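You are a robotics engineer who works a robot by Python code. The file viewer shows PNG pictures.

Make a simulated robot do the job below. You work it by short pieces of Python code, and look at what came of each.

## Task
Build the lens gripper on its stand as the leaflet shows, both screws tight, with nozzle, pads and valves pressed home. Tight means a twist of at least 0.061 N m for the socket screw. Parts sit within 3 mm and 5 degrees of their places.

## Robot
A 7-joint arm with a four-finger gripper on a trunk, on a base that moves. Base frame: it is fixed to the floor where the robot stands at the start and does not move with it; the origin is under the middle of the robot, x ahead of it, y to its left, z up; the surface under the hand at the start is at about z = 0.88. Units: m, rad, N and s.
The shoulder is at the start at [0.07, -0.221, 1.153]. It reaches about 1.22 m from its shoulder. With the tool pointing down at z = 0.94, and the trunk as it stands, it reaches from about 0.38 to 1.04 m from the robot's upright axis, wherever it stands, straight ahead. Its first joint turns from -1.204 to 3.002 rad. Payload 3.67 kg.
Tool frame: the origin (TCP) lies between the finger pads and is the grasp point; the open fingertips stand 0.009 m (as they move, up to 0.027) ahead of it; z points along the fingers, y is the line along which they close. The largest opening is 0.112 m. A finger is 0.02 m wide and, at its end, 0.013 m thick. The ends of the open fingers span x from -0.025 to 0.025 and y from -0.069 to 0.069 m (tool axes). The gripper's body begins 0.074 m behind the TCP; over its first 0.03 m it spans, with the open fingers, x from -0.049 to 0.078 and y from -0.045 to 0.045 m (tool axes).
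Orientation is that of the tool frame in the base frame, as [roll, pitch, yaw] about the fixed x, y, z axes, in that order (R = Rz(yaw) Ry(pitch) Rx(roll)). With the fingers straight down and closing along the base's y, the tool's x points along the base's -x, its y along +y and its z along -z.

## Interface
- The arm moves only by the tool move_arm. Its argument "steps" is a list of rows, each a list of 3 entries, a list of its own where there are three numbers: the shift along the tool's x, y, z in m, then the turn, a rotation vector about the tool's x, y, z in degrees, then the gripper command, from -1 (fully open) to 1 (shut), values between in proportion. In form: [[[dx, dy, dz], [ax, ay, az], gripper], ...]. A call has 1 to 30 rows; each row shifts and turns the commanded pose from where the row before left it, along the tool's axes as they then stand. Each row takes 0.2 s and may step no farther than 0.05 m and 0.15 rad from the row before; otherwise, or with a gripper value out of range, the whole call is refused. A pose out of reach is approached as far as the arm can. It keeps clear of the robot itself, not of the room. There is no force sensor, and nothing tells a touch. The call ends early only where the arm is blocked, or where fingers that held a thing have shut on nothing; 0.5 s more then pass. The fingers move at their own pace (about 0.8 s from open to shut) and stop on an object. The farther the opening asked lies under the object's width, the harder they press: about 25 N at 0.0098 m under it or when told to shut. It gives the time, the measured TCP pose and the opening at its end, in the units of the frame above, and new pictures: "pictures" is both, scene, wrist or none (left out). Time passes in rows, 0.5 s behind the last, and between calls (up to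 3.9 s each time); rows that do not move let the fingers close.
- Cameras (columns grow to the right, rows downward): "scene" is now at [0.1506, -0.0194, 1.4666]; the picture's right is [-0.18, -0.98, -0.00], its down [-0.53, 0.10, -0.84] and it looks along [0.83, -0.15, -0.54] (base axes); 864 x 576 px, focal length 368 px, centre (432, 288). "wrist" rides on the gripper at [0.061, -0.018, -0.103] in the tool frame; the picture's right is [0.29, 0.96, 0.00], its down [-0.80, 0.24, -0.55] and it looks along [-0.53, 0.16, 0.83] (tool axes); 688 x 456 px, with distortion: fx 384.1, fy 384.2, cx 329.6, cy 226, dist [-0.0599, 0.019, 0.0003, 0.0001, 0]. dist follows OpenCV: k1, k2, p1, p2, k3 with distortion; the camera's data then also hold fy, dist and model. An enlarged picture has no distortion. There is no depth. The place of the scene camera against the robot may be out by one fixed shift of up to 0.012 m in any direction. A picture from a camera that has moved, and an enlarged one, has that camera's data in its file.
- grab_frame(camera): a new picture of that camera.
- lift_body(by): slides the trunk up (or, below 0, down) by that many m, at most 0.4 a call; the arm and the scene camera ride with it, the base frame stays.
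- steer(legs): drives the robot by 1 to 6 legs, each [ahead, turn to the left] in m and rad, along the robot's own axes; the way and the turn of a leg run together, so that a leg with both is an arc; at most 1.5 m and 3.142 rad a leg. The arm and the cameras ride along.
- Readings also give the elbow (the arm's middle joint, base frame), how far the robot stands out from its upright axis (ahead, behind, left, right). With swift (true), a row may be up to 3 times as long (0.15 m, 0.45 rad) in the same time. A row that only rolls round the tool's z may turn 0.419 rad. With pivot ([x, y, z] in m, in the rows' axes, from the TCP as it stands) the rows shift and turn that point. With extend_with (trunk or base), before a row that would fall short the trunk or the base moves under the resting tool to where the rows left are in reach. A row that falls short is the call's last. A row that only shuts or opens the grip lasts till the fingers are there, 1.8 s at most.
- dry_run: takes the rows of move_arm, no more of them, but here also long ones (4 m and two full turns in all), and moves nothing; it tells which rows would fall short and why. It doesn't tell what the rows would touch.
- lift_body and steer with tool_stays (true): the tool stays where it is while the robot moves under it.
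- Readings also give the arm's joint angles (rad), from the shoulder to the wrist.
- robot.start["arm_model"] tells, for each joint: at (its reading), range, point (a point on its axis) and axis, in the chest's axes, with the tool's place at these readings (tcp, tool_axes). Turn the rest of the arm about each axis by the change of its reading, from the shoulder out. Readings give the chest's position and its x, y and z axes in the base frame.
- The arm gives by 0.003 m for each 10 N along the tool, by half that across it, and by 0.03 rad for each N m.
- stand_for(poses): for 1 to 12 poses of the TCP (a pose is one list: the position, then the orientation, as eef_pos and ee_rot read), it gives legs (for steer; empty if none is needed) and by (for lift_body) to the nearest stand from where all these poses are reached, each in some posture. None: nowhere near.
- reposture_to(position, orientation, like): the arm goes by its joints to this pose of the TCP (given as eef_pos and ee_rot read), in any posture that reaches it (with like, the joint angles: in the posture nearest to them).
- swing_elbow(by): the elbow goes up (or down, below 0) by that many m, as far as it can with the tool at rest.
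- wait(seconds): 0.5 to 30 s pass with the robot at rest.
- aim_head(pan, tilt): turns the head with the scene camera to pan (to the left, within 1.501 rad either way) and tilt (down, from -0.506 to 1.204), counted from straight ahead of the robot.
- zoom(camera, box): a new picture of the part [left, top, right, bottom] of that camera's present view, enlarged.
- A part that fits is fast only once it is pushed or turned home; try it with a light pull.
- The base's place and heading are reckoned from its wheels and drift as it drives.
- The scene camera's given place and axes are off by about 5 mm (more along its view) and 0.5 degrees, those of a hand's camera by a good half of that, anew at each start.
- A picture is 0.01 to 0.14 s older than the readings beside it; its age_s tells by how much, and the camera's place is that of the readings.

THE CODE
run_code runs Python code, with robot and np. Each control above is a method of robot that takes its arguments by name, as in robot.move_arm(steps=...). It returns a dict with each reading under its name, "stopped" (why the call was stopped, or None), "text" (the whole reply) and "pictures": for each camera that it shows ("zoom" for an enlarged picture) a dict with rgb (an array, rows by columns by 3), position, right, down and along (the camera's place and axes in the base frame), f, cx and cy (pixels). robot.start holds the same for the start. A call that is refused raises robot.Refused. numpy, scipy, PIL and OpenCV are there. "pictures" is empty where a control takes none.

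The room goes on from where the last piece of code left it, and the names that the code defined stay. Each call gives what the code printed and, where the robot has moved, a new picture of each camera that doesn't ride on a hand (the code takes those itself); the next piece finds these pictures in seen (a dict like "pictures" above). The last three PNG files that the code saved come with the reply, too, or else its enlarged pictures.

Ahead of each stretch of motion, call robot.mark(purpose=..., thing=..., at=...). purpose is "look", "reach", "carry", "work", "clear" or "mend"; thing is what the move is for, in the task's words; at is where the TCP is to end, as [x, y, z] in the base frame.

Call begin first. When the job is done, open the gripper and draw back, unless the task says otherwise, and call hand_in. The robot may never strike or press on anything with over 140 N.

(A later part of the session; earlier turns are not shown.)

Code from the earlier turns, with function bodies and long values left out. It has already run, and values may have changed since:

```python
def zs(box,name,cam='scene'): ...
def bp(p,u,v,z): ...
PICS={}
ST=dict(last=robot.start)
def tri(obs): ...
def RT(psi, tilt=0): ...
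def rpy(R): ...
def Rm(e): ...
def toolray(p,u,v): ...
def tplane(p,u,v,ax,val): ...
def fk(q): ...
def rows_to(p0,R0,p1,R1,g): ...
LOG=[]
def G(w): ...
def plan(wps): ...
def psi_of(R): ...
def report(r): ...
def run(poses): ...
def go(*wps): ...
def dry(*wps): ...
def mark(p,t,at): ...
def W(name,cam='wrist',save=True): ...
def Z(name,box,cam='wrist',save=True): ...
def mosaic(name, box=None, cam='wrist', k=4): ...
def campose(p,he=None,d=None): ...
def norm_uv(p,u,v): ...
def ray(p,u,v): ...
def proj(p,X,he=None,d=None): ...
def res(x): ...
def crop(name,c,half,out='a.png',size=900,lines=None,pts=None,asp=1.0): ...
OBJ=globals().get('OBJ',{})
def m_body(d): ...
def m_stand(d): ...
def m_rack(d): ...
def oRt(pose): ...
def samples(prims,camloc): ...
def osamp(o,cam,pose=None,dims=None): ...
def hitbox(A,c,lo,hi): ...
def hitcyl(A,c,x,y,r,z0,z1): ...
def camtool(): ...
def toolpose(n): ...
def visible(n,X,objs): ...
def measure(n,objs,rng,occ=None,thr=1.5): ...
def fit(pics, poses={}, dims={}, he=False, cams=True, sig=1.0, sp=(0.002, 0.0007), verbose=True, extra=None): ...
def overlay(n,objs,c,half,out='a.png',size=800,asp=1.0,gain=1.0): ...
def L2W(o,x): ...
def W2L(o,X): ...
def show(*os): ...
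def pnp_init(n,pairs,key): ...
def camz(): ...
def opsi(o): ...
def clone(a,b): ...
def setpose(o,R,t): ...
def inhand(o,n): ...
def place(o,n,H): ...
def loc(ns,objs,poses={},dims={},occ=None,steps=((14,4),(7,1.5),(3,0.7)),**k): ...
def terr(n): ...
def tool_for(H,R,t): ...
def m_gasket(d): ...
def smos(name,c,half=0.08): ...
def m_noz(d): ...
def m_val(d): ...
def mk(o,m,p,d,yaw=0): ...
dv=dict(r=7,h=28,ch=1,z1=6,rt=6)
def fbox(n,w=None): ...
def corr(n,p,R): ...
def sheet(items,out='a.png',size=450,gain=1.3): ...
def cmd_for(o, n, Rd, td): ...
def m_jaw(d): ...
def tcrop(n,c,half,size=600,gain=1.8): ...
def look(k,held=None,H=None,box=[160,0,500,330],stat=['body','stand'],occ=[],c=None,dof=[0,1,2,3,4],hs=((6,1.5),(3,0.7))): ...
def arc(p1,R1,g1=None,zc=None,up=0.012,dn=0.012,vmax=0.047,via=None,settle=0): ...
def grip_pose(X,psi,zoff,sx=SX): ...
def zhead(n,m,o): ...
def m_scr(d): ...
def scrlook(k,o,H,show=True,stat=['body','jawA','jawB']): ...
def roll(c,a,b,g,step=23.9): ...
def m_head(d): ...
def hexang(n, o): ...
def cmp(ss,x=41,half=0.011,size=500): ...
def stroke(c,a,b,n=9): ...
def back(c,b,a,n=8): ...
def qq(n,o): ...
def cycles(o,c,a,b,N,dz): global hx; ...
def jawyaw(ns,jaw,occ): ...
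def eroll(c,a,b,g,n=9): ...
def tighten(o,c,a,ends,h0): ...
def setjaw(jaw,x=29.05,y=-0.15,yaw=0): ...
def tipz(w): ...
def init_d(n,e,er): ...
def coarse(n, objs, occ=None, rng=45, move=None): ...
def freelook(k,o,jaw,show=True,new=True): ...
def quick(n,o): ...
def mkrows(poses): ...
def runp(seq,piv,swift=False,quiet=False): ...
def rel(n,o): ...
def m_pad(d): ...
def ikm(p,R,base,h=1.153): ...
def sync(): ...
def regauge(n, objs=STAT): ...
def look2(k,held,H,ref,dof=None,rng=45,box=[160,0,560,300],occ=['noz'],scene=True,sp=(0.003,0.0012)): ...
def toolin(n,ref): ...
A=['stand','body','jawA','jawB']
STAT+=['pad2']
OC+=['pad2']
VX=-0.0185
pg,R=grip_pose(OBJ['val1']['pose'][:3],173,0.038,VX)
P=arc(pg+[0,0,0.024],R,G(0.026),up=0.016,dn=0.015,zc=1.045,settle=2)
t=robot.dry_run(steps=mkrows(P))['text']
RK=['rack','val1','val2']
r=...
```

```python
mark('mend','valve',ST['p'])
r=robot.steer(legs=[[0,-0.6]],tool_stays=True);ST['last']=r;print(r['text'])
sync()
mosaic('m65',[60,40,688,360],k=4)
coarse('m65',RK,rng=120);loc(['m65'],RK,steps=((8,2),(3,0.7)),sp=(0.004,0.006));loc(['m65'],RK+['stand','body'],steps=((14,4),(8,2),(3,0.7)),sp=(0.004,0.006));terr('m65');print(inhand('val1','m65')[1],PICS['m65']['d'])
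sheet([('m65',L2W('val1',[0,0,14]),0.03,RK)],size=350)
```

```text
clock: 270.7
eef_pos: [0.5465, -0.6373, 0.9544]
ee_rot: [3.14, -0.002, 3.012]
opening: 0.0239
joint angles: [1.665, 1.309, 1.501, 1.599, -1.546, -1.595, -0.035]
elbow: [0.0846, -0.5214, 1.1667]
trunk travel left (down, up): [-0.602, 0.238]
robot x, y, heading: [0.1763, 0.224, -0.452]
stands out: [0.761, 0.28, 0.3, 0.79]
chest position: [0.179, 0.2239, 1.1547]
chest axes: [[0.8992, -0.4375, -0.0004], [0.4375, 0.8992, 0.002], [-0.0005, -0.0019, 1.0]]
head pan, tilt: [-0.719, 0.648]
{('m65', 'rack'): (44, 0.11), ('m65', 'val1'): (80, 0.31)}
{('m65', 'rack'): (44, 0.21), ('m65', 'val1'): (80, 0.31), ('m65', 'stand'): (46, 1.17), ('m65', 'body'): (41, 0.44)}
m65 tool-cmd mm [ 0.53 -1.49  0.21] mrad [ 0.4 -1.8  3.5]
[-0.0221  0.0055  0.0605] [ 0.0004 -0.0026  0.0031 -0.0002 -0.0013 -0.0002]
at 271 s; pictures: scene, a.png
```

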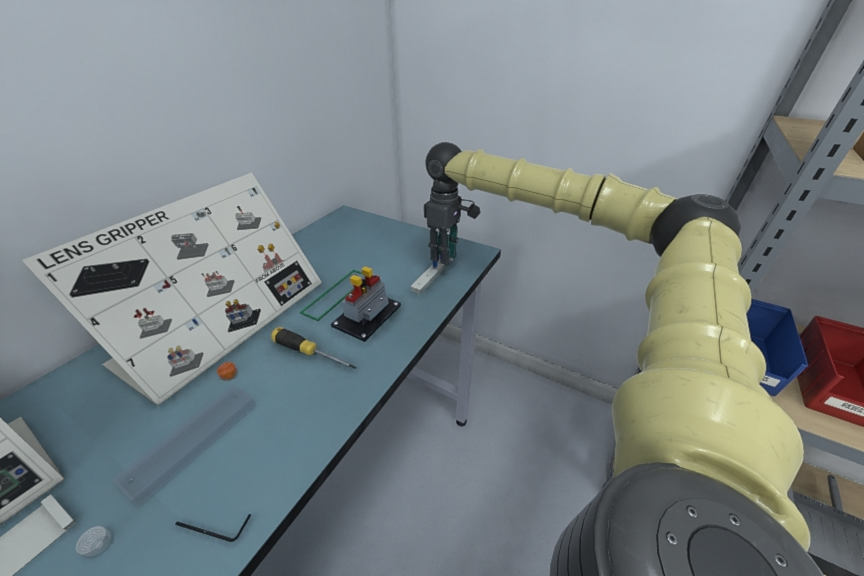

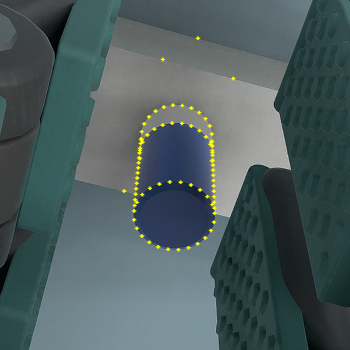

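```python
S=W('s65','scene',False)
print('wall foot',bp(S,600,400,0),bp(S,450,340,0))
for uv in [(742,270),(755,300),(800,430),(864,462),(775,117)]:
    o_,d_=ray(S,*uv);print(uv,[np.round(o_+d_*(y-o_[1])/d_[1],2).tolist() for y in(-0.6,-0.8,-1.0)])
for uv in [(600,68),(688,105),(660,0)]:
    o_,d_=ray('w6',*uv);print('w6',uv,[np.round(o_+d_*(z-o_[2])/d_[2],2).tolist() for z in(0.1,0.2,0.5)])
```

```text
wall foot [-0.0507 -1.1413  0.    ] [ 0.7246 -1.2312  0.    ]
(742, 270) [[-0.03, -0.6, 1.08], [-0.12, -0.8, 0.97], [-0.2, -1.0, 0.87]]
(755, 300) [[-0.08, -0.6, 1.02], [-0.18, -0.8, 0.9], [-0.27, -1.0, 0.78]]
(800, 430) [[-0.29, -0.6, 0.73], [-0.45, -0.8, 0.53], [-0.61, -1.0, 0.32]]
(864, 462) [[-0.42, -0.6, 0.69], [-0.61, -0.8, 0.48], [-0.81, -1.0, 0.26]]
(775, 117) [[0.03, -0.6, 1.32], [-0.03, -0.8, 1.29], [-0.1, -1.0, 1.25]]
w6 (600, 68) [[-0.11, -0.71, 0.1], [-0.04, -0.71, 0.2], [0.18, -0.73, 0.5]]
w6 (688, 105) [[-0.39, -0.67, 0.1], [-0.29, -0.68, 0.2], [0.01, -0.71, 0.5]]
w6 (660, 0) [[-0.16, -0.87, 0.1], [-0.09, -0.86, 0.2], [0.15, -0.83, 0.5]]
at 271 s; pictures: none, as the robot has not moved
```

```python
pg,R=grip_pose(OBJ['val1']['pose'][:3],173,0.038,VX)
mark('reach','valve',pg)
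p,R=corr('m65',pg,R)
r=go((p+[0,0,0.018],R,None),(p+[0,0,0.002],None,None,0.008))
mosaic('m66',[60,40,560,330],k=4)
coarse('m66',RK,rng=80);loc(['m66'],RK,steps=((8,2),(3,0.7)),sp=(0.003,0.003));terr('m66');h=inhand('val1','m66')[1];print(h)
sheet([('m66',L2W('val1',[0,0,14]),0.03,RK)],size=350)
```

```text
t 272.4 stop None cmd [ 0.5512 -0.6329  0.9341] psi 172.8 err mm [0.3 3.1 1.5] mrad [ 2.2 -0.1 -3.9] open 0.0239 q7 -0.023 chest 1.1541
{('m66', 'rack'): (27, 0.49), ('m66', 'val1'): (78, 0.4)}
m66 tool-cmd mm [1.3  0.41 2.37] mrad [ 2.2  1.5 -1.8]
[-0.0181 -0.0016  0.0421]
at 272 s; pictures: scene, a.png
```

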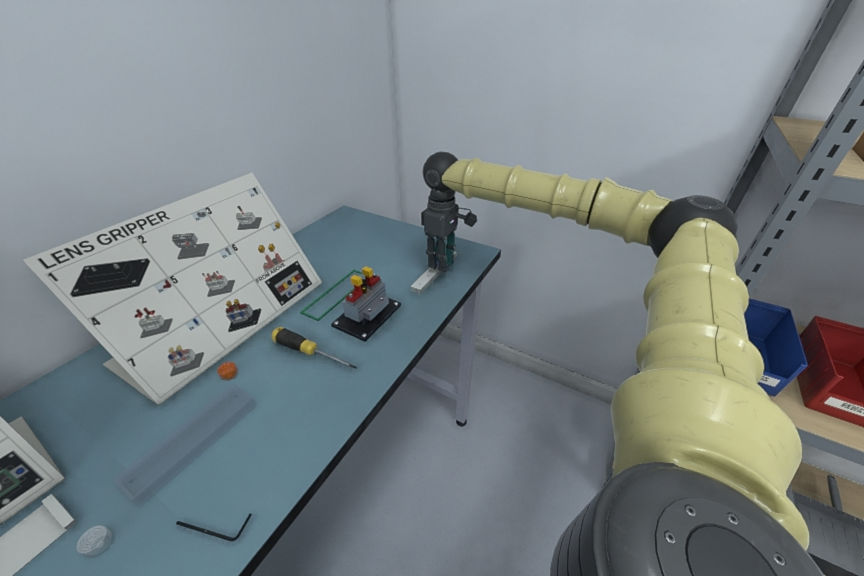

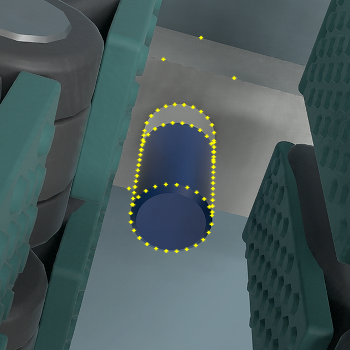

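```python
p,R=corr('m66',pg,RT(173))
r=go((p,R,G(0.019),0.0025),(None,None,1.0))
def gripcheck(k,o,stat):
    m='m%d'%k;mosaic(m,[60,40,560,330],k=4)
    coarse(m,stat+[o],rng=40);loc([m],stat+[o],poses={o:[3,4]},steps=((8,2),(3,0.7)),sp=(0.003,0.003));terr(m);H=inhand(o,m);print(H[1],OBJ[o]['pose'][3:5])
    sheet([(m,L2W(o,[0,0,14]),0.025,stat+[o])],size=400);return H
H=gripcheck(67,'val1',['rack'])
```

```text
t 273.6 stop None cmd [ 0.5505 -0.6348  0.9299] psi 173.1 err mm [1.1 1.3 2.3] mrad [-0.2  3.8 -4.3] open 0.0131 q7 -0.033 chest 1.1541
{('m67', 'rack'): (29, 0.03), ('m67', 'val1'): (43, 0.54)}
m67 tool-cmd mm [2.04 0.45 1.93] mrad [-1.2  1.8 -0.1]
[-0.0178  0.0003  0.0376] [-0.0004  0.0115]
at 274 s; pictures: scene, a.png
```

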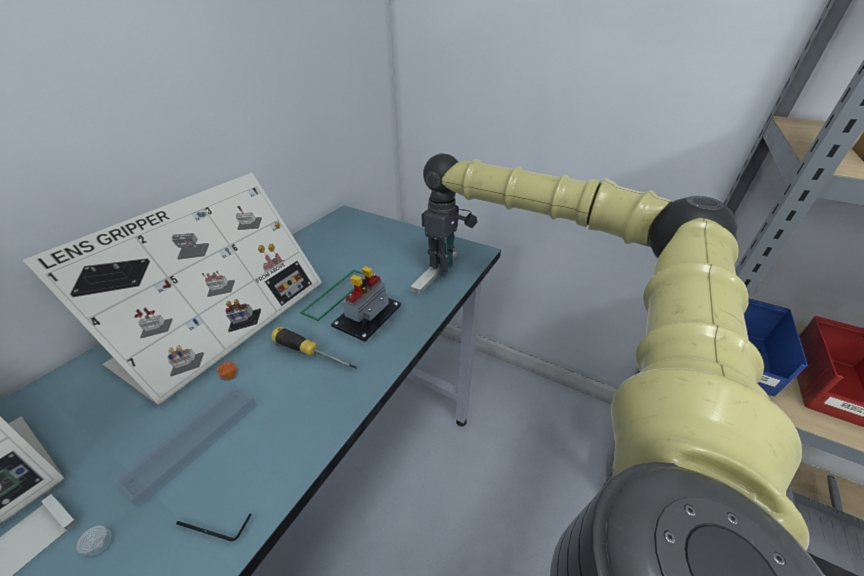

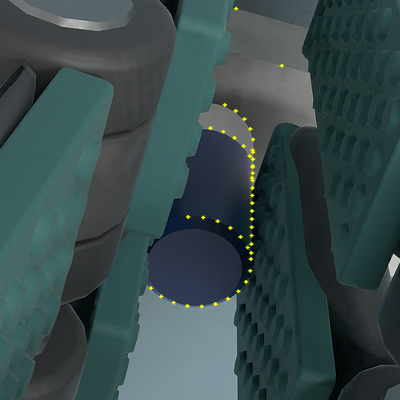

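```python
def m_val2(d): return m_val(d)+[('y',0,0,2.9,-8,0),('c',0,0,28,d['rf'])]
dv['rf']=5.2
for o in('val1','val2'): OBJ[o]['m']=m_val2
loc(['m66'],['val1'],dims={'val1':['rf']},poses={'val1':[3,4]},cams=False,occ=['rack'],steps=((4,1),(2,0.7)));print(dv['rf'],OBJ['val1']['pose'][3:5])
psb=(opsi('body')+270)%360
p,R=grip_pose(L2W('body',[-22,-31,33]),psb,H[1][2],H[1][0])
P=arc(p-[0.0015,0.0004,0.0016],R,up=0.018,dn=0.015,zc=1.008,settle=2)
t=robot.dry_run(steps=mkrows(P))['text'];assert t.startswith('every'),t
mark('carry','valve',p-[0,0,0.017]);r=run(P);print(r['chest axes'][2],r['elbow'])
m,s=look2(68,'val1',H,'body',dof=[0,1,2,3,4],occ=OC,rng=70,box=[60,20,600,400],sp=(0.003,0.003));print(W2L('body',L2W('val1',[0,0,-9])))
c=OBJ['val1']['pose'][:3]
sheet([(m,c+[0,0,0.01],0.04,['val1']+A),(s,c,0.04,['val1']+A)],size=500)
```

```text
{('m66', 'val1'): (99, 0.25)}
5.499105303951848 [-0.0001  0.0004]
t 276.1 stop None cmd [ 0.5999 -0.387   0.9794] psi 172.9 err mm [2.1 0.9 2.1] mrad [-4.6  0.6 -0.1] open 0.0131 q7 0.494 chest 1.1534
[-0.0001, -0.0007, 1.0] [0.1406, -0.5242, 1.1803]
{('m68', 'stand'): (60, 0.66), ('m68', 'body'): (58, 0.3), ('m68', 'jawB'): (42, 0.26), ('s68', 'stand'): (140, 0.5), ('s68', 'body'): (125, 0.18), ('s68', 'jawB'): (74, 0.55)}
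{('m68', 'stand'): (61, 0.66), ('m68', 'body'): (58, 0.31), ('m68', 'jawB'): (42, 0.24), ('s68', 'stand'): (139, 0.44), ('s68', 'body'): (122, 0.15), ('s68', 'jawB'): (74, 0.58)}
m68 tool-cmd mm [1.8  0.02 2.7 ] mrad [-7.  -0.1  2.5]
{('m68', 'val1'): (61, 0.27), ('s68', 'val1'): (7, 0.51)}
in hand [-18.0897   0.3795  37.4962] slip [-0.3282  0.07   -0.0663] tilt [-0.0014 -0.0006] in body [-21.4758 -30.2935  34.1859] yaw -83.20
[-21.4416 -30.2903  25.186 ]
at 276 s; pictures: scene, a.png
```

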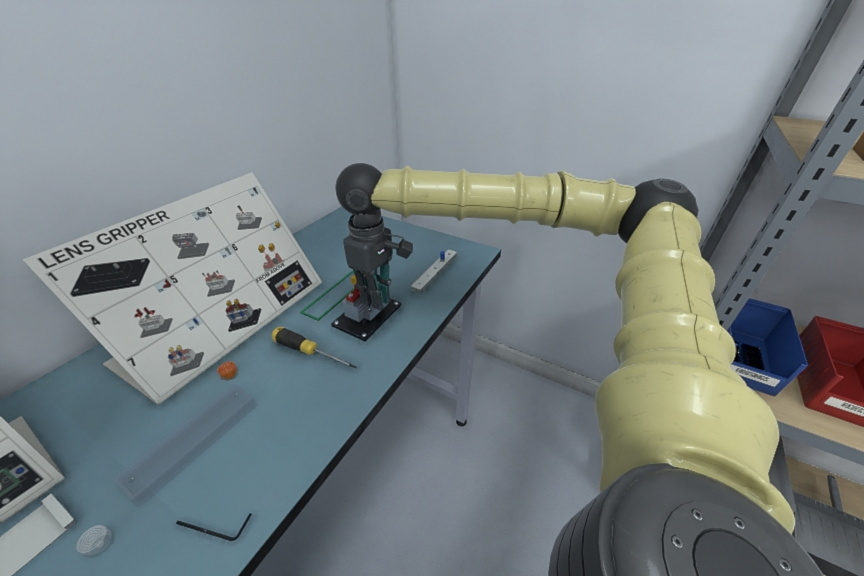

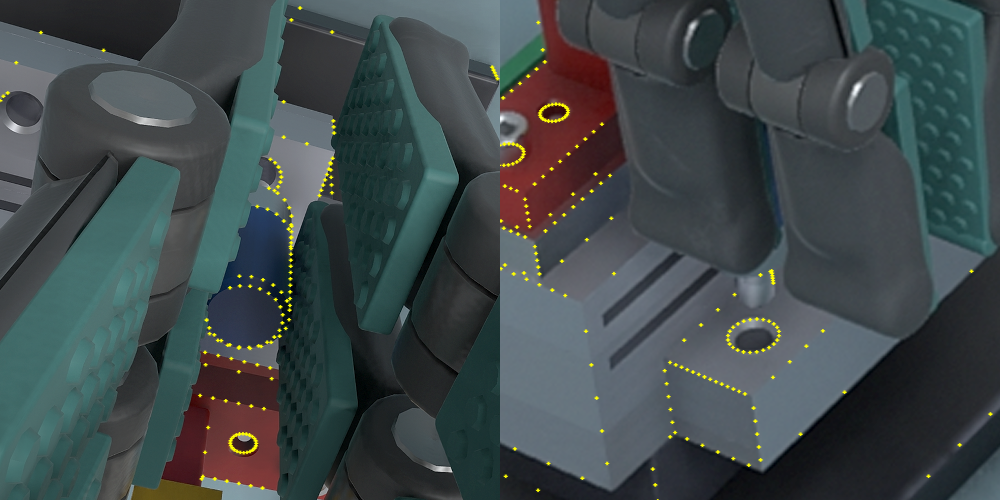

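```python
H=inhand('val1',m);VB=[60,20,600,400]
def insert_valve(k,o,x,m):
    p,R=cmd_for(o,m,None,L2W('body',[x,-29,27]))
    go((p+[0,0,0.004],None,None),(p,None,None,0.002),(None,None,None))
    m,s=look2(k,o,H,'body',occ=OC,box=VB);tip=W2L('body',L2W(o,[0,0,-9]))
    if np.abs(tip[:2]-[x,-29]).max()<1.2:
        d=L2W('body',[*(np.array([x,-29])*0.8+tip[:2]*0.2),17])-L2W(o,[0,0,-9]);p=ST['p']+d
        go((p,None,None),(p-[0,0,0.003],None,None,0.0015),(p-[0,0,0.007],None,None,0.002))
        m,s=look2(k+1,o,H,'body',dof=[0,1,2,3,4],occ=OC,box=VB)
    c=OBJ[o]['pose'][:3];sheet([(m,c+[0,0,0.01],0.04,[o]+A),(s,c,0.03,[o]+A)],size=350)
    return m,s
m,s=insert_valve(69,'val1',-22,m)
```

```text
t 277.1 stop None cmd [ 0.6013 -0.3866  0.9723] psi 172.9 err mm [0.6 3.5 2.8] mrad [-4.3  2.6 -0.1] open 0.0131 q7 0.496 chest 1.1534
{('m69', 'stand'): (58, 0.7), ('m69', 'body'): (58, 0.36), ('m69', 'jawB'): (44, 0.29), ('s69', 'stand'): (140, 0.62), ('s69', 'body'): (106, 0.24), ('s69', 'jawB'): (74, 0.56)}
{('m69', 'stand'): (58, 0.73), ('m69', 'body'): (58, 0.35), ('m69', 'jawB'): (44, 0.26), ('s69', 'stand'): (140, 0.55), ('s69', 'body'): (107, 0.23), ('s69', 'jawB'): (74, 0.59)}
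m69 tool-cmd mm [1.77 0.44 2.29] mrad [-6.9 -0.1  2.4]
in hand [-18.0897   0.3795  37.4962] slip [-0.  0. -0.] tilt [-0.0013 -0.0006] in body [-22.3637 -29.0525  26.5991] yaw -83.21
t 278.3 stop None cmd [ 0.6013 -0.3869  0.9647] psi 172.9 err mm [0.1 2.8 6.2] mrad [-6.7 -8.2  0.9] open 0.0131 q7 0.497 chest 1.1535
{('m70', 'stand'): (57, 0.98), ('m70', 'body'): (48, 0.77), ('m70', 'jawB'): (46, 0.15), ('s70', 'stand'): (140, 0.52), ('s70', 'body'): (104, 0.33), ('s70', 'jawB'): (75, 0.46)}
{('m70', 'stand'): (56, 1.1), ('m70', 'body'): (48, 0.63), ('m70', 'jawB'): (46, 0.14), ('s70', 'stand'): (139, 0.47), ('s70', 'body'): (104, 0.3), ('s70', 'jawB'): (75, 0.45)}
m70 tool-cmd mm [1.4  0.47 5.44] mrad [-8.5 -5.4 -0.3]
{('m70', 'val1'): (61, 0.29), ('s70', 'val1'): (6, 0.4)}
in hand [-18.154    0.376   37.6501] slip [-0.0643 -0.0035  0.1539] tilt [-0.0034 -0.0045] in body [-21.9837 -29.1152  22.0994] yaw -83.36
at 278 s; pictures: scene, a.png
```

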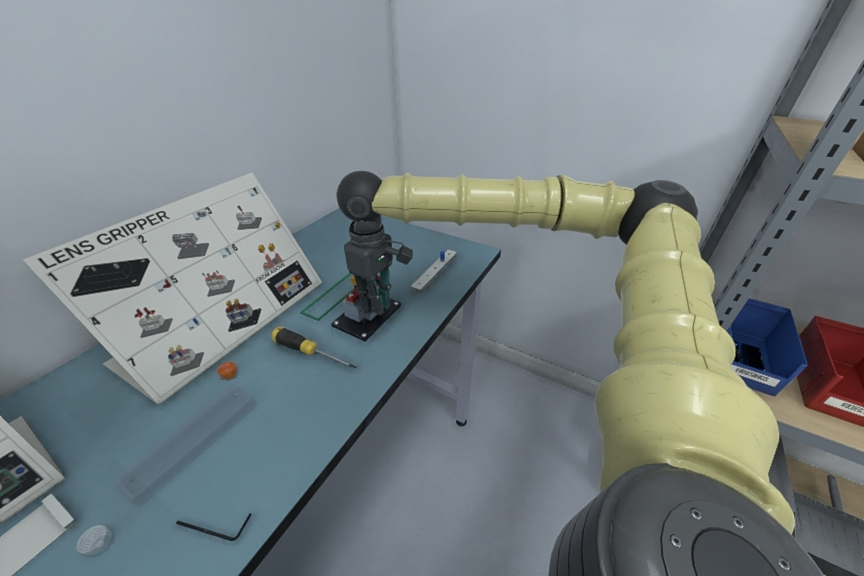

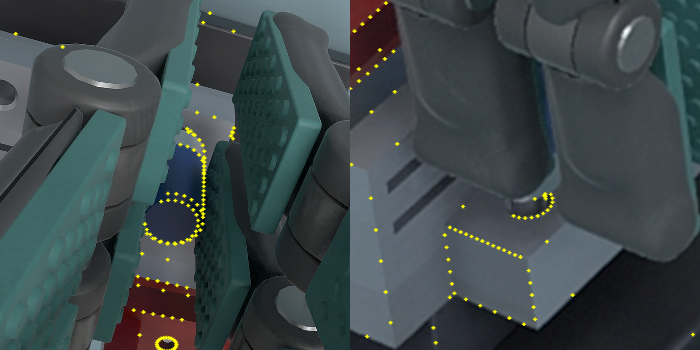

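```python
def bodycheck(ns,occ):
    clone('body','bodyt');sv=[PICS[n]['d'].copy() for n in ns]
    loc(ns,['bodyt','stand'],poses={'bodyt':range(6)},occ=occ+['jawA','jawB'],steps=((10,3),(5,1),(2,0.7)))
    x=W2L('stand',L2W('bodyt',[[-24,0,0],[24,0,0]]));print('body on stand',np.round(x,2).tolist(),'tilt',OBJ['bodyt']['pose'][3:5])
    for n,d in zip(ns,sv): PICS[n]['d'][:]=d
    return x
x=bodycheck([m,s],OC+['val1'])
assert x[:,2].max()<31
mark('work','valve',ST['p']-[0,0,0.003])
go((ST['p']+[0.0002,0,-0.0085],None,None,0.0022),(None,None,None))
m,s=look2(71,'val1',H,'body',dof=[0,1,2,3,4],occ=OC,box=VB);bodycheck([m,s],OC+['val1'])
c=OBJ['val1']['pose'][:3];sheet([(m,c+[0,0,0.01],0.04,['val1']+A),(s,c,0.05,['val1']+A)],size=450)
```

```text
{('m70', 'bodyt'): (49, 0.12), ('m70', 'stand'): (53, 0.44), ('s70', 'bodyt'): (102, 0.21), ('s70', 'stand'): (139, 0.63)}
body on stand [[-23.63, -0.0, 30.03], [24.37, 0.03, 29.96]] tilt [0.0015 0.0003]
t 279.5 stop None cmd [ 0.6015 -0.3869  0.9562] psi 172.9 err mm [0.2 2.3 6.6] mrad [-5.7 -8.4 -1.1] open 0.0131 q7 0.499 chest 1.1545
{('m71', 'stand'): (54, 1.06), ('m71', 'body'): (51, 0.94), ('m71', 'jawB'): (58, 0.77), ('s71', 'stand'): (140, 0.56), ('s71', 'body'): (98, 0.34), ('s71', 'jawB'): (63, 0.76)}
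{('m71', 'stand'): (54, 1.08), ('m71', 'body'): (51, 0.88), ('m71', 'jawB'): (58, 0.63), ('s71', 'stand'): (140, 0.52), ('s71', 'body'): (98, 0.29), ('s71', 'jawB'): (62, 0.66)}
m71 tool-cmd mm [1.27 0.69 7.89] mrad [-8.5 -4.8 -1.8]
{('m71', 'val1'): (61, 0.25), ('s71', 'val1'): (1, 0.0)}
in hand [-18.1931   0.2911  37.4083] slip [-0.1034 -0.0885 -0.0879] tilt [-0.0106 -0.0094] in body [-22.089  -29.0523  16.2754] yaw -83.45
{('m71', 'bodyt'): (51, 0.14), ('m71', 'stand'): (50, 0.64), ('s71', 'bodyt'): (94, 0.19), ('s71', 'stand'): (138, 0.52)}
body on stand [[-23.8, -0.03, 30.46], [24.2, 0.0, 30.39]] tilt [-0.0003 -0.0146]
at 280 s; pictures: scene, a.png
```

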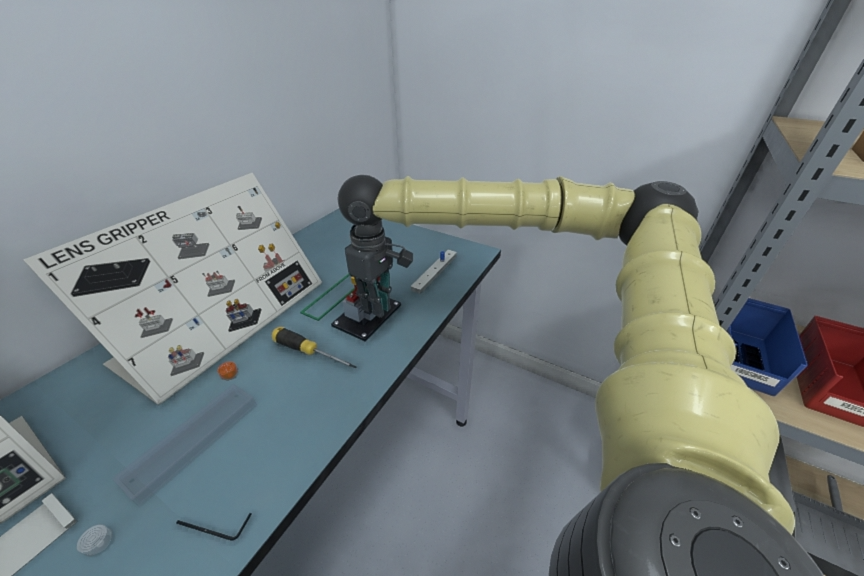

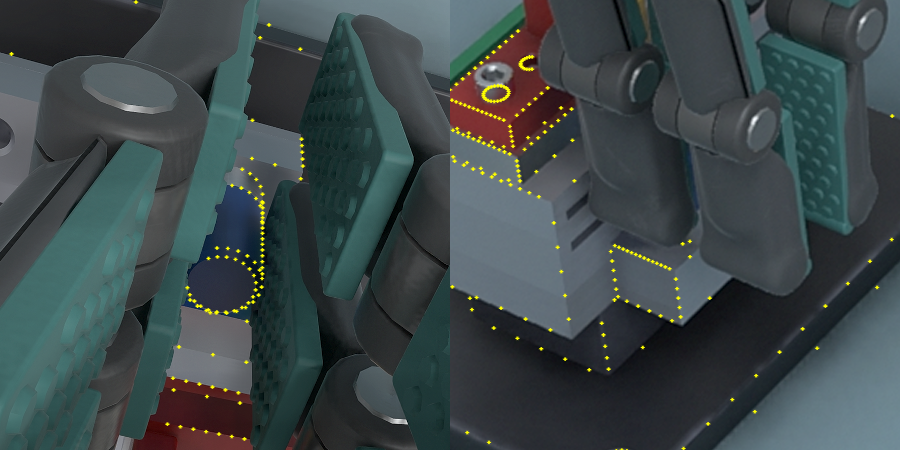

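```python
def finish_valve(k,o):
    go((ST['p']+[0.0002,0,-0.003],None,None,0.0015))
    m,s=look2(k,o,H,'body',dof=[0,1,2],occ=OC,box=VB);bodycheck([m,s],OC+[o]);print(toolin(m,'body'));e,_=terr(m)
    go((ST['p']+[-0.0003,0,e[2]-0.0023+0.001],None,None,0.005))
    m,s=look2(k+1,o,H,'body',dof=[0,1,2],occ=OC,box=VB);bodycheck([m,s],OC+[o]);print(toolin(m,'body'))
    c=OBJ[o]['pose'][:3];sheet([(m,c+[0,0,0.01],0.04,[o]+A)],size=250);return m,s
print(toolin('m71','body'))
m,s=finish_valve(72,'val1')
```

```text
[-22.2173 -47.448   53.5854]
t 280.3 stop None cmd [ 0.6017 -0.3869  0.9532] psi 172.9 err mm [-0.1  2.3  9.5] mrad [ -3.9 -10.6  -1.1] open 0.0131 q7 0.497 chest 1.1545
{('m72', 'stand'): (54, 1.07), ('m72', 'body'): (50, 0.87), ('m72', 'jawB'): (58, 0.81), ('s72', 'stand'): (139, 0.47), ('s72', 'body'): (98, 0.41), ('s72', 'jawB'): (63, 1.02)}
{('m72', 'stand'): (54, 1.16), ('m72', 'body'): (50, 0.76), ('m72', 'jawB'): (58, 0.78), ('s72', 'stand'): (139, 0.47), ('s72', 'body'): (97, 0.4), ('s72', 'jawB'): (63, 0.95)}
m72 tool-cmd mm [ 0.86  0.67 10.96] mrad [-6.6 -6.9 -3.6]
{('m72', 'val1'): (61, 0.54), ('s72', 'val1'): (2, 0.53)}
in hand [-18.5064   0.5196  37.9833] slip [-0.4167  0.1401  0.4871] tilt [-0.001  -0.0074] in body [-22.3099 -28.8773  15.8108] yaw -83.55
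{('m72', 'bodyt'): (50, 0.13), ('m72', 'stand'): (49, 0.59), ('s72', 'bodyt'): (93, 0.21), ('s72', 'stand'): (137, 0.53)}
body on stand [[-23.79, -0.03, 30.53], [24.21, 0.0, 30.5]] tilt [-0.0018 -0.0207]
[-22.1656 -47.6588  53.6621]
m72 tool-cmd mm [ 0.86  0.67 10.96] mrad [-6.6 -6.9 -3.6]
t 281.0 stop None cmd [ 0.6014 -0.3869  0.9628] psi 172.9 err mm [0.8 2.1 0.3] mrad [1.  2.9 0.9] open 0.0131 q7 0.496 chest 1.153
{('m73', 'stand'): (55, 1.03), ('m73', 'body'): (48, 0.39), ('m73', 'jawB'): (59, 0.3), ('s73', 'stand'): (140, 0.54), ('s73', 'body'): (99, 0.33), ('s73', 'jawB'): (63, 0.49)}
{('m73', 'stand'): (55, 1.13), ('m73', 'body'): (49, 0.28), ('m73', 'jawB'): (59, 0.25), ('s73', 'stand'): (140, 0.47), ('s73', 'body'): (98, 0.3), ('s73', 'jawB'): (63, 0.47)}
m73 tool-cmd mm [1.41 0.33 1.33] mrad [-1.1  3.6 -0.1]
{('m73', 'val1'): (59, 0.58), ('s73', 'val1'): (1, 0.78)}
in hand [-18.5961   0.5352  37.9392] slip [-0.5064  0.1557  0.443 ] tilt [0.0045 0.0031] in body [-22.2468 -28.922   15.6842] yaw -83.35
{('m73', 'bodyt'): (48, 0.12), ('m73', 'stand'): (48, 0.4), ('s73', 'bodyt'): (94, 0.2), ('s73', 'stand'): (138, 0.63)}
body on stand [[-23.74, -0.25, 29.92], [24.26, -0.13, 29.79]] tilt [0.0028 0.0011]
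[-21.8664 -47.372   53.6966]
at 281 s; pictures: scene, a.png
```

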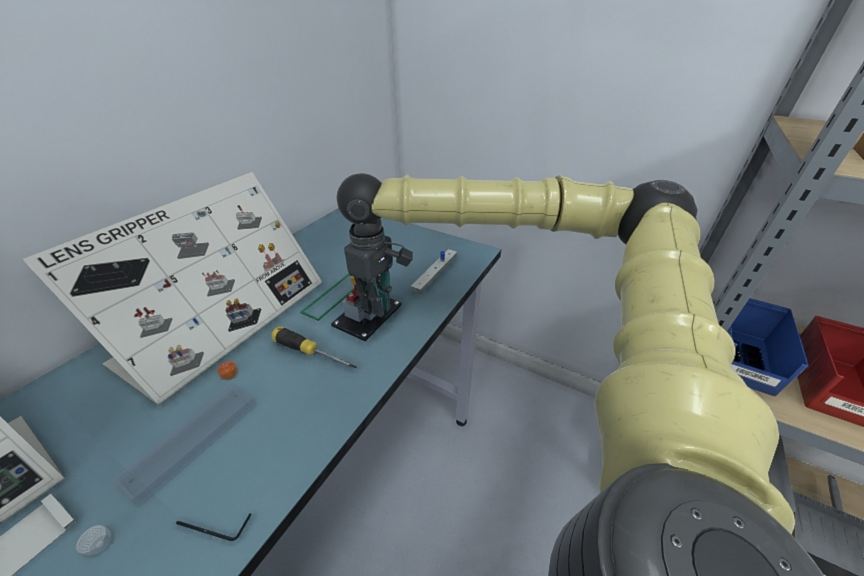

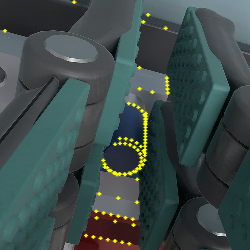

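```python
OBJ['val1']['pose'][:5]=[*L2W('body',[-22,-29,16]),0,0];OC+=['val1']
mark('clear','valve',ST['p']+[0,0,0.03])
go((ST['p']-[0.0003,0,0.0008],None,G(0.024)),(None,None,None))
pg,R=grip_pose(OBJ['val2']['pose'][:3],173,0.038,VX)
P=arc(pg+[0,0,0.006]-[0.0016,0.0004,0.002],R,G(0.024),up=0.02,dn=0.025,zc=1.0,settle=1)
t=robot.dry_run(steps=mkrows(P))['text'];assert t.startswith('every'),t
mark('reach','second valve',pg);r=run(P);print(r['chest axes'][2],r['elbow'])
RK=['rack','val2']
mosaic('m74',[60,40,600,330],k=4)
coarse('m74',RK,rng=80);loc(['m74'],RK,steps=((8,2),(3,0.7)),sp=(0.003,0.003));terr('m74');h=inhand('val2','m74')[1];print(h)
sheet([('m74',L2W('val2',[0,0,14]),0.03,RK)],size=300)
```

```text
t 281.8 stop None cmd [ 0.6011 -0.3869  0.962 ] psi 172.9 err mm [0.1 3.2 1.8] mrad [1.  2.9 0.9] open 0.0237 q7 0.496 chest 1.1534
t 284.6 stop None cmd [ 0.5453 -0.6745  0.9363] psi 173.0 err mm [-2.1  0.8  1. ] mrad [ 1.   2.9 -1.4] open 0.0237 q7 -0.11 chest 1.1543
[-0.002, -0.0045, 1.0] [0.0879, -0.5195, 1.1684]
{('m74', 'rack'): (33, 0.12), ('m74', 'val2'): (99, 0.27)}
m74 tool-cmd mm [-0.4  -1.33  1.54] mrad [0.3 2.9 0.8]
[-0.0204  0.0023  0.0435]
at 285 s; pictures: scene, a.png
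```

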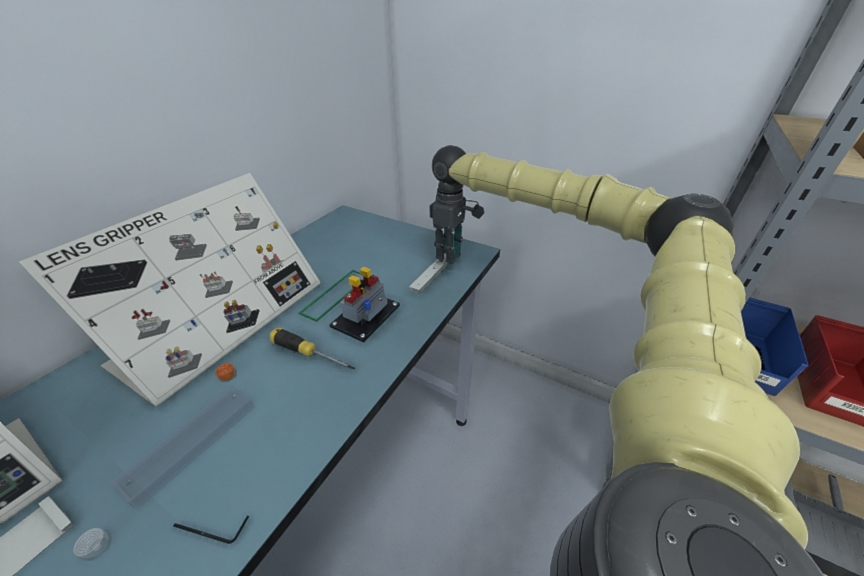

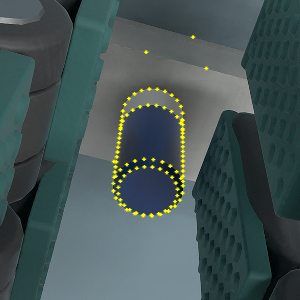

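```python
p,R=corr('m74',pg,RT(173));p[:2]=0.65*p[:2]+0.35*ST['p'][:2]
r=go((p,None,G(0.019),0.0025),(None,None,1.0))
H=gripcheck(75,'val2',['rack'])
```

```text
t 285.9 stop None cmd [ 0.5466 -0.6734  0.9308] psi 173.0 err mm [0.1 2.2 2.7] mrad [ 3.2  4.6 -1.4] open 0.0134 q7 -0.113 chest 1.1538
{('m75', 'rack'): (25, 0.19), ('m75', 'val2'): (64, 0.58)}
m75 tool-cmd mm [ 0.31 -0.62  1.92] mrad [ 0.9  3.3 -0.9]
[-0.0186  0.0002  0.0383] [-0.004   0.0187]
at 286 s; pictures: scene, a.png
```

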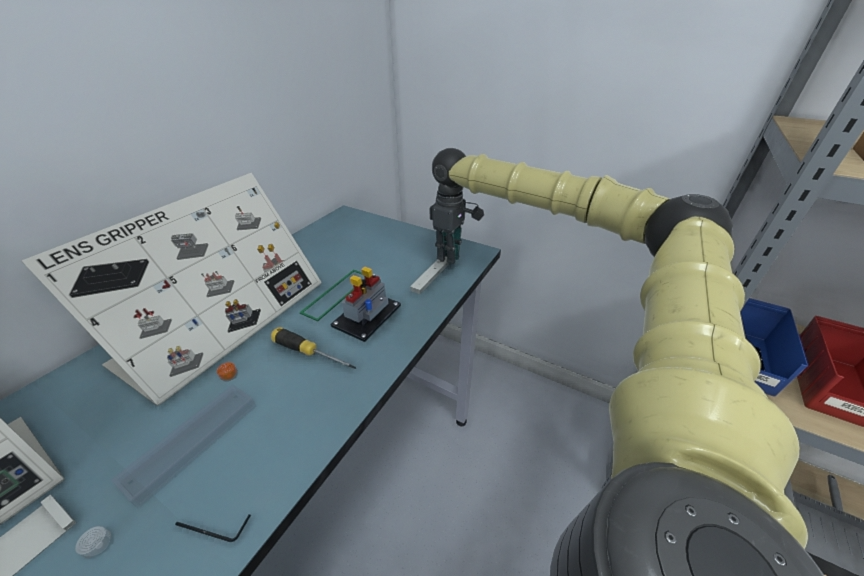

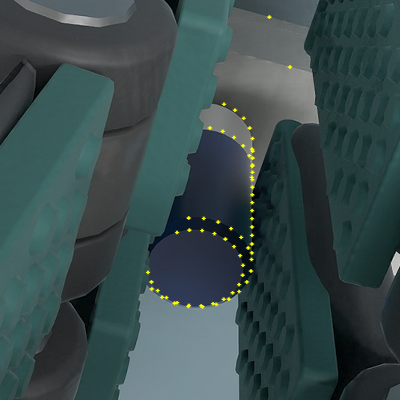

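```python
loc(['m75'],['val2'],poses={'val2':[0,1,3,4]},cams=False,occ=['rack'],steps=((4,1),(2,0.7)));H=inhand('val2','m75');print(H[1],OBJ['val2']['pose'][3:5])
p,R=grip_pose(L2W('body',[22,-30.3,32]),psb,H[1][2],H[1][0])
P=arc(p-[0.0016,0.0002,0.0022],R,up=0.018,dn=0.015,zc=1.008,settle=2)
t=robot.dry_run(steps=mkrows(P))['text'];assert t.startswith('every'),t
mark('carry','second valve',p-[0,0,0.016]);r=run(P)
m,s=look2(76,'val2',H,'body',dof=[0,1,2,3,4],occ=OC,rng=70,box=VB,sp=(0.003,0.003));print(W2L('body',L2W('val2',[0,0,-9])))
c=OBJ['val2']['pose'][:3]
sheet([(m,c+[0,0,0.01],0.04,['val2']+A),(s,c,0.04,['val2','val1']+A)],size=400)
```

```text
{('m75', 'val2'): (63, 0.23)}
[-0.0192  0.0004  0.0383] [-0.0015  0.0004]
t 288.4 stop None cmd [ 0.5937 -0.4303  0.9785] psi 172.9 err mm [-0.1  3.1  1.9] mrad [3.2 4.6 0.9] open 0.0134 q7 0.401 chest 1.1548
{('m76', 'stand'): (74, 0.47), ('m76', 'body'): (24, 0.21), ('m76', 'jawA'): (21, 0.54), ('s76', 'stand'): (139, 0.57), ('s76', 'body'): (194, 0.3), ('s76', 'jawA'): (24, 0.81), ('s76', 'jawB'): (92, 0.49)}
{('m76', 'stand'): (74, 0.46), ('m76', 'body'): (24, 0.14), ('m76', 'jawA'): (21, 0.59), ('s76', 'stand'): (139, 0.5), ('s76', 'body'): (187, 0.26), ('s76', 'jawA'): (24, 0.78), ('s76', 'jawB'): (92, 0.48)}
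m76 tool-cmd mm [2.22 0.24 2.27] mrad [1.8 2.3 2.4]
{('m76', 'val2'): (60, 0.29), ('s76', 'val2'): (13, 0.53)}
in hand [-19.3321   0.4023  38.6166] slip [-0.1779  0.0316  0.2935] tilt [-0.0009  0.0017] in body [ 21.7285 -29.6119  31.7308] yaw -83.06
[ 21.761  -29.6302  22.7309]
at 288 s; pictures: scene, a.png
```

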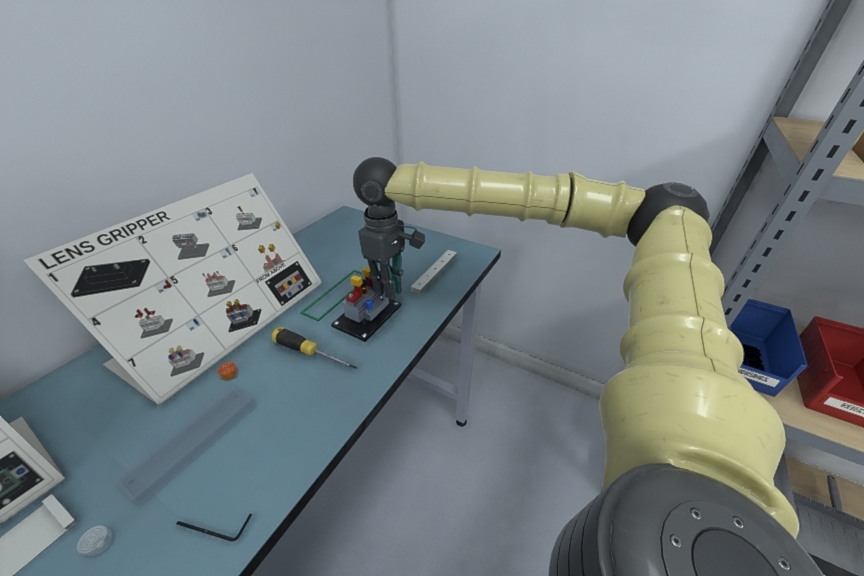

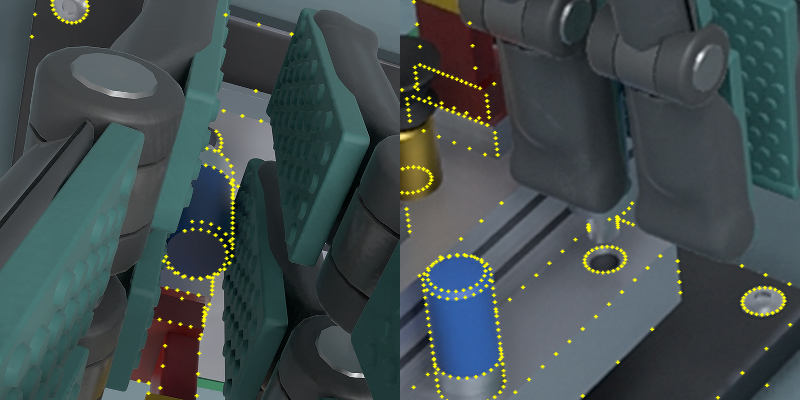

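```python
H=inhand('val2',m)
d=L2W('body',[22.1,-29,17.5])-L2W('val2',[0,0,-9]);p=ST['p']+d
go((p,None,None,0.0027),(p-[0,0,0.0035],None,None,0.0015),(p-[0,0,0.0075],None,None,0.002))
m,s=look2(77,'val2',H,'body',dof=[0,1,2,3,4],occ=OC,box=VB);x=W2L('body',OBJ['val2']['pose'][:3])
if x[2]<23 and np.abs(x[:2]-[22,-29]).max()<0.7:
    mark('work','second valve',ST['p']-[0,0,0.003])
    go((ST['p']+[0.0003,0,-0.0115],None,None,0.0023),(None,None,None))
    m,s=look2(78,'val2',H,'body',dof=[0,1,2,3,4],occ=OC,box=VB);bodycheck([m,s],OC+['val2']);print(toolin(m,'body'))
c=OBJ['val2']['pose'][:3];sheet([(m,c+[0,0,0.01],0.04,['val2']+A),(s,c,0.04,['val2']+A)],size=350)
```

```text
t 290.1 stop None cmd [ 0.5942 -0.4307  0.9658] psi 172.9 err mm [-0.   2.6  5.5] mrad [-0.  -5.  -2.1] open 0.0134 q7 0.403 chest 1.1549
{('m77', 'stand'): (75, 0.55), ('m77', 'body'): (20, 0.21), ('m77', 'jawA'): (24, 0.65), ('s77', 'stand'): (132, 0.57), ('s77', 'body'): (175, 0.27), ('s77', 'jawA'): (23, 0.77), ('s77', 'jawB'): (92, 0.51)}
{('m77', 'stand'): (75, 0.5), ('m77', 'body'): (19, 0.19), ('m77', 'jawA'): (24, 0.59), ('s77', 'stand'): (133, 0.52), ('s77', 'body'): (173, 0.25), ('s77', 'jawA'): (23, 0.85), ('s77', 'jawB'): (92, 0.49)}
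m77 tool-cmd mm [1.58 0.43 5.05] mrad [-1.4 -6.   0.8]
{('m77', 'val2'): (61, 0.27), ('s77', 'val2'): (9, 0.39)}
in hand [-19.333    0.3888  38.2771] slip [-0.0008 -0.0134 -0.3395] tilt [-0.0018 -0.0199] in body [ 22.0906 -29.3071  22.2873] yaw -83.15
t 291.6 stop None cmd [ 0.5945 -0.4307  0.9543] psi 172.9 err mm [ 1.2  3.4 10.2] mrad [ -5.1 -11.5  -3.1] open 0.0134 q7 0.405 chest 1.1545
{('m78', 'stand'): (73, 0.49), ('m78', 'body'): (20, 0.19), ('m78', 'jawA'): (25, 0.65), ('s78', 'stand'): (127, 0.59), ('s78', 'body'): (156, 0.25), ('s78', 'jawA'): (17, 1.0), ('s78', 'jawB'): (93, 0.54)}
{('m78', 'stand'): (73, 0.49), ('m78', 'body'): (21, 0.17), ('m78', 'jawA'): (25, 0.61), ('s78', 'stand'): (127, 0.53), ('s78', 'body'): (155, 0.23), ('s78', 'jawA'): (17, 1.06), ('s78', 'jawB'): (93, 0.55)}
m78 tool-cmd mm [ 1.28  0.87 10.16] mrad [ -5.7 -10.2  -0.5]
{('m78', 'val2'): (52, 0.26)}
in hand [-19.5403   0.2982  38.5212] slip [-0.2082 -0.1041 -0.0954] tilt [-0.0161 -0.0228] in body [ 21.9355 -28.9703  15.7388] yaw -83.22
{('m78', 'bodyt'): (21, 0.17), ('m78', 'stand'): (70, 0.46), ('s78', 'bodyt'): (153, 0.19), ('s78', 'stand'): (126, 0.56)}
body on stand [[-24.21, -0.35, 30.33], [23.79, -0.38, 30.11]] tilt [ 0.0043 -0.0016]
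[ 21.9611 -48.9111  54.0554]
at 292 s; pictures: scene, a.png
```

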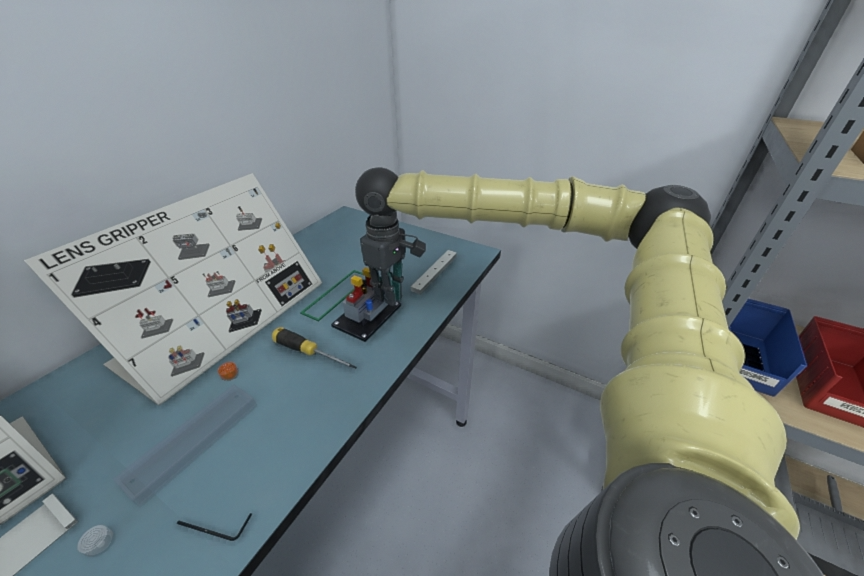

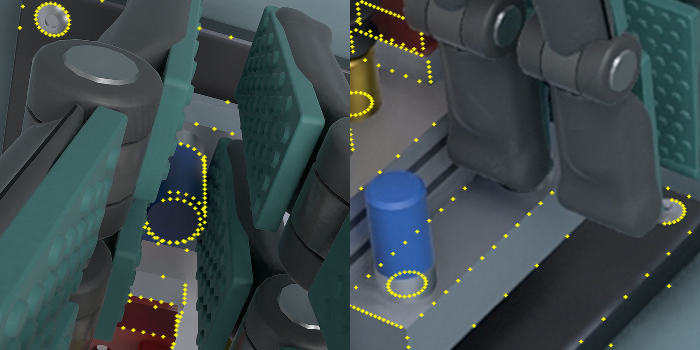

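```python
e,_=terr(m)
go((ST['p']+[-0.0003,0,e[2]-0.0022+0.0012],None,None,0.005))
m,s=look2(79,'val2',H,'body',dof=[0,1,2,3,4],occ=OC,box=VB);bodycheck([m,s],OC+['val2']);print(toolin(m,'body'))
c=OBJ['val2']['pose'][:3];sheet([(m,c+[0,0,0.01],0.04,['val2']+A)],size=250)
```

```text
m78 tool-cmd mm [ 1.28  0.87 10.16] mrad [ -5.7 -10.2  -0.5]
t 292.2 stop None cmd [ 0.5942 -0.4307  0.9634] psi 172.9 err mm [2.  3.2 1.4] mrad [ 1.5 -1.2 -0.1] open 0.0134 q7 0.403 chest 1.1543
{('m79', 'stand'): (72, 0.51), ('m79', 'body'): (22, 0.13), ('m79', 'jawA'): (25, 0.5), ('s79', 'stand'): (129, 0.61), ('s79', 'body'): (160, 0.2), ('s79', 'jawA'): (17, 0.61), ('s79', 'jawB'): (91, 0.52)}
{('m79', 'stand'): (72, 0.52), ('m79', 'body'): (22, 0.13), ('m79', 'jawA'): (25, 0.42), ('s79', 'stand'): (129, 0.62), ('s79', 'body'): (160, 0.19), ('s79', 'jawA'): (17, 0.67), ('s79', 'jawB'): (91, 0.5)}
m79 tool-cmd mm [2.04 0.55 1.12] mrad [ 2.7 -0.1  1.6]
{('m79', 'val2'): (52, 0.24)}
in hand [-19.5429   0.3142  38.5438] slip [-0.2108 -0.088  -0.0728] tilt [-0.0076 -0.0124] in body [ 21.871  -28.9012  15.6195] yaw -83.10
{('m79', 'bodyt'): (22, 0.13), ('m79', 'stand'): (69, 0.45), ('s79', 'bodyt'): (157, 0.19), ('s79', 'stand'): (129, 0.61)}
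body on stand [[-24.26, -0.35, 30.2], [23.74, -0.39, 29.97]] tilt [0.0051 0.003 ]
[ 22.2242 -48.419   54.1757]
at 292 s; pictures: scene, a.png
```

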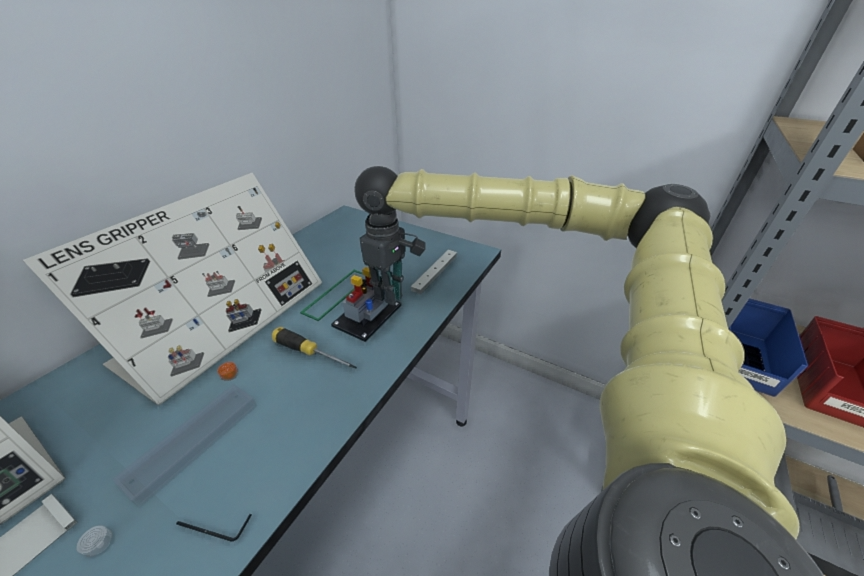

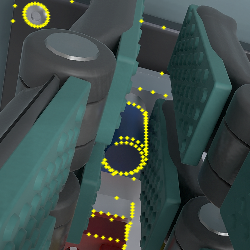

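```python
OBJ['val2']['pose'][:5]=[*L2W('body',[22,-29,16]),0,0]
pe=np.array([0.55,-0.415,1.07]);p0=ST['p'].copy()
mark('clear','second valve',pe)
go((p0-[0.0003,0,0.0008],None,G(0.024)),(None,None,None),(p0+[-0.002,0,0.01],None,None),(p0+[-0.008,0.001,0.035],None,None),(pe,None,-1.0,0.028))
W('w80');mosaic('m80',[130,60,520,400],k=4);smos('s80',L2W('stand',[0,0,55]))['tool']='m80'
ALL=A+['noz','pad1','pad2','val1','val2','scr1','scr2']
for o in('val1','val2'): OBJ[o]['m']=lambda d: m_val(d)+[('c',0,0,28,d['rf'])]
coarse('m80',ALL);coarse('s80',ALL,rng=20)
loc(['m80','s80'],ALL,steps=((8,2),(4,1)),sp=(0.004,0.003),verbose=False) if False else None
for rng,sig in((8,2),(4,1)):
    for n in('m80','s80'): measure(n,ALL,rng)
    fit(['m80','s80'],sig=sig,sp=(0.004,0.003),verbose=False)
loc(['m80','s80'],ALL,poses={**{o:range(6) for o in('body','jawA','jawB','pad1','pad2')},**{o:range(5) for o in('noz','val1','val2')},'scr1':[0,1,2],'scr2':[0,1,2]},steps=((4,1),(2,0.7)),sp=(0.004,0.003))
print('body',W2L('stand',OBJ['body']['pose'][:3]),np.degrees(OBJ['body']['pose'][3:5]),opsi('body')-opsi('stand'))
for o in ALL[2:]: print(o,np.round(W2L('body',OBJ[o]['pose'][:3]),2),'tilt %.1f'%np.degrees(np.linalg.norm(OBJ[o]['pose'][3:5])),'yaw %.1f'%((opsi(o)-opsi('body')+90)%180-90))
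print(hexang('m80','scr1'),hexang('m80','scr2'))
crop('m80',L2W('body',[0,-8,40]),0.075,'a.png',900,asp=0.85);crop('s80',L2W('body',[0,0,30]),0.09,'b.png',700);
```

```text
t 294.5 stop None cmd [ 0.55  -0.415  1.07 ] psi 172.9 err mm [-1.5  2.8  3.4] mrad [-2.  -2.8 -2.1] open 0.1117 q7 0.433 chest 1.1533
{('m80', 'stand'): (130, 0.4), ('m80', 'body'): (216, 0.18), ('m80', 'jawA'): (87, 0.11), ('m80', 'jawB'): (105, 0.14), ('m80', 'noz'): (78, 0.17), ('m80', 'pad1'): (81, 0.2), ('m80', 'pad2'): (81, 0.09), ('m80', 'val1'): (97, 0.21), ('m80', 'val2'): (96, 0.18), ('m80', 'scr1'): (88, 0.34), ('m80', 'scr2'): (85, 0.39), ('s80', 'stand'): (143, 0.41), ('s80', 'body'): (195, 0.21), ('s80', 'jawA'): (66, 0.39), ('s80', 'jawB'): (89, 0.3), ('s80', 'noz'): (49, 0.4), ('s80', 'pad1'): (55, 0.26), ('s80', 'pad2'): (77, 0.09), ('s80', 'val1'): (98, 0.31), ('s80', 'val2'): (98, 0.3), ('s80', 'scr1'): (81, 0.45), ('s80', 'scr2'): (85, 0.58)}
body [-0.0878 -0.3638 30.1399] [0.0403 0.0388] -0.0024023605995466824
jawA [29.03 -0.26 48.11] tilt 0.1 yaw -0.9
jawB [-28.97   0.14  48.08] tilt 0.0 yaw 1.4
noz [-0.09 -0.01 40.06] tilt 0.7 yaw -83.0
pad1 [18.42 -0.26 76.12] tilt 0.2 yaw -1.0
pad2 [-18.4    0.27  76.14] tilt 0.5 yaw 1.4
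val1 [-21.99 -29.03  16.01] tilt 0.3 yaw -83.6
val2 [ 21.89 -29.11  16.13] tilt 1.1 yaw -83.3
scr1 [40.86 -0.26 56.05] tilt 0.0 yaw -70.5
scr2 [-40.89  -0.11  55.86] tilt 0.0 yaw 54.1
(np.float64(30.5), 1.14) (np.float64(54.0), 1.14)
at 294 s; pictures: scene, w80.png, a.png, b.png
```

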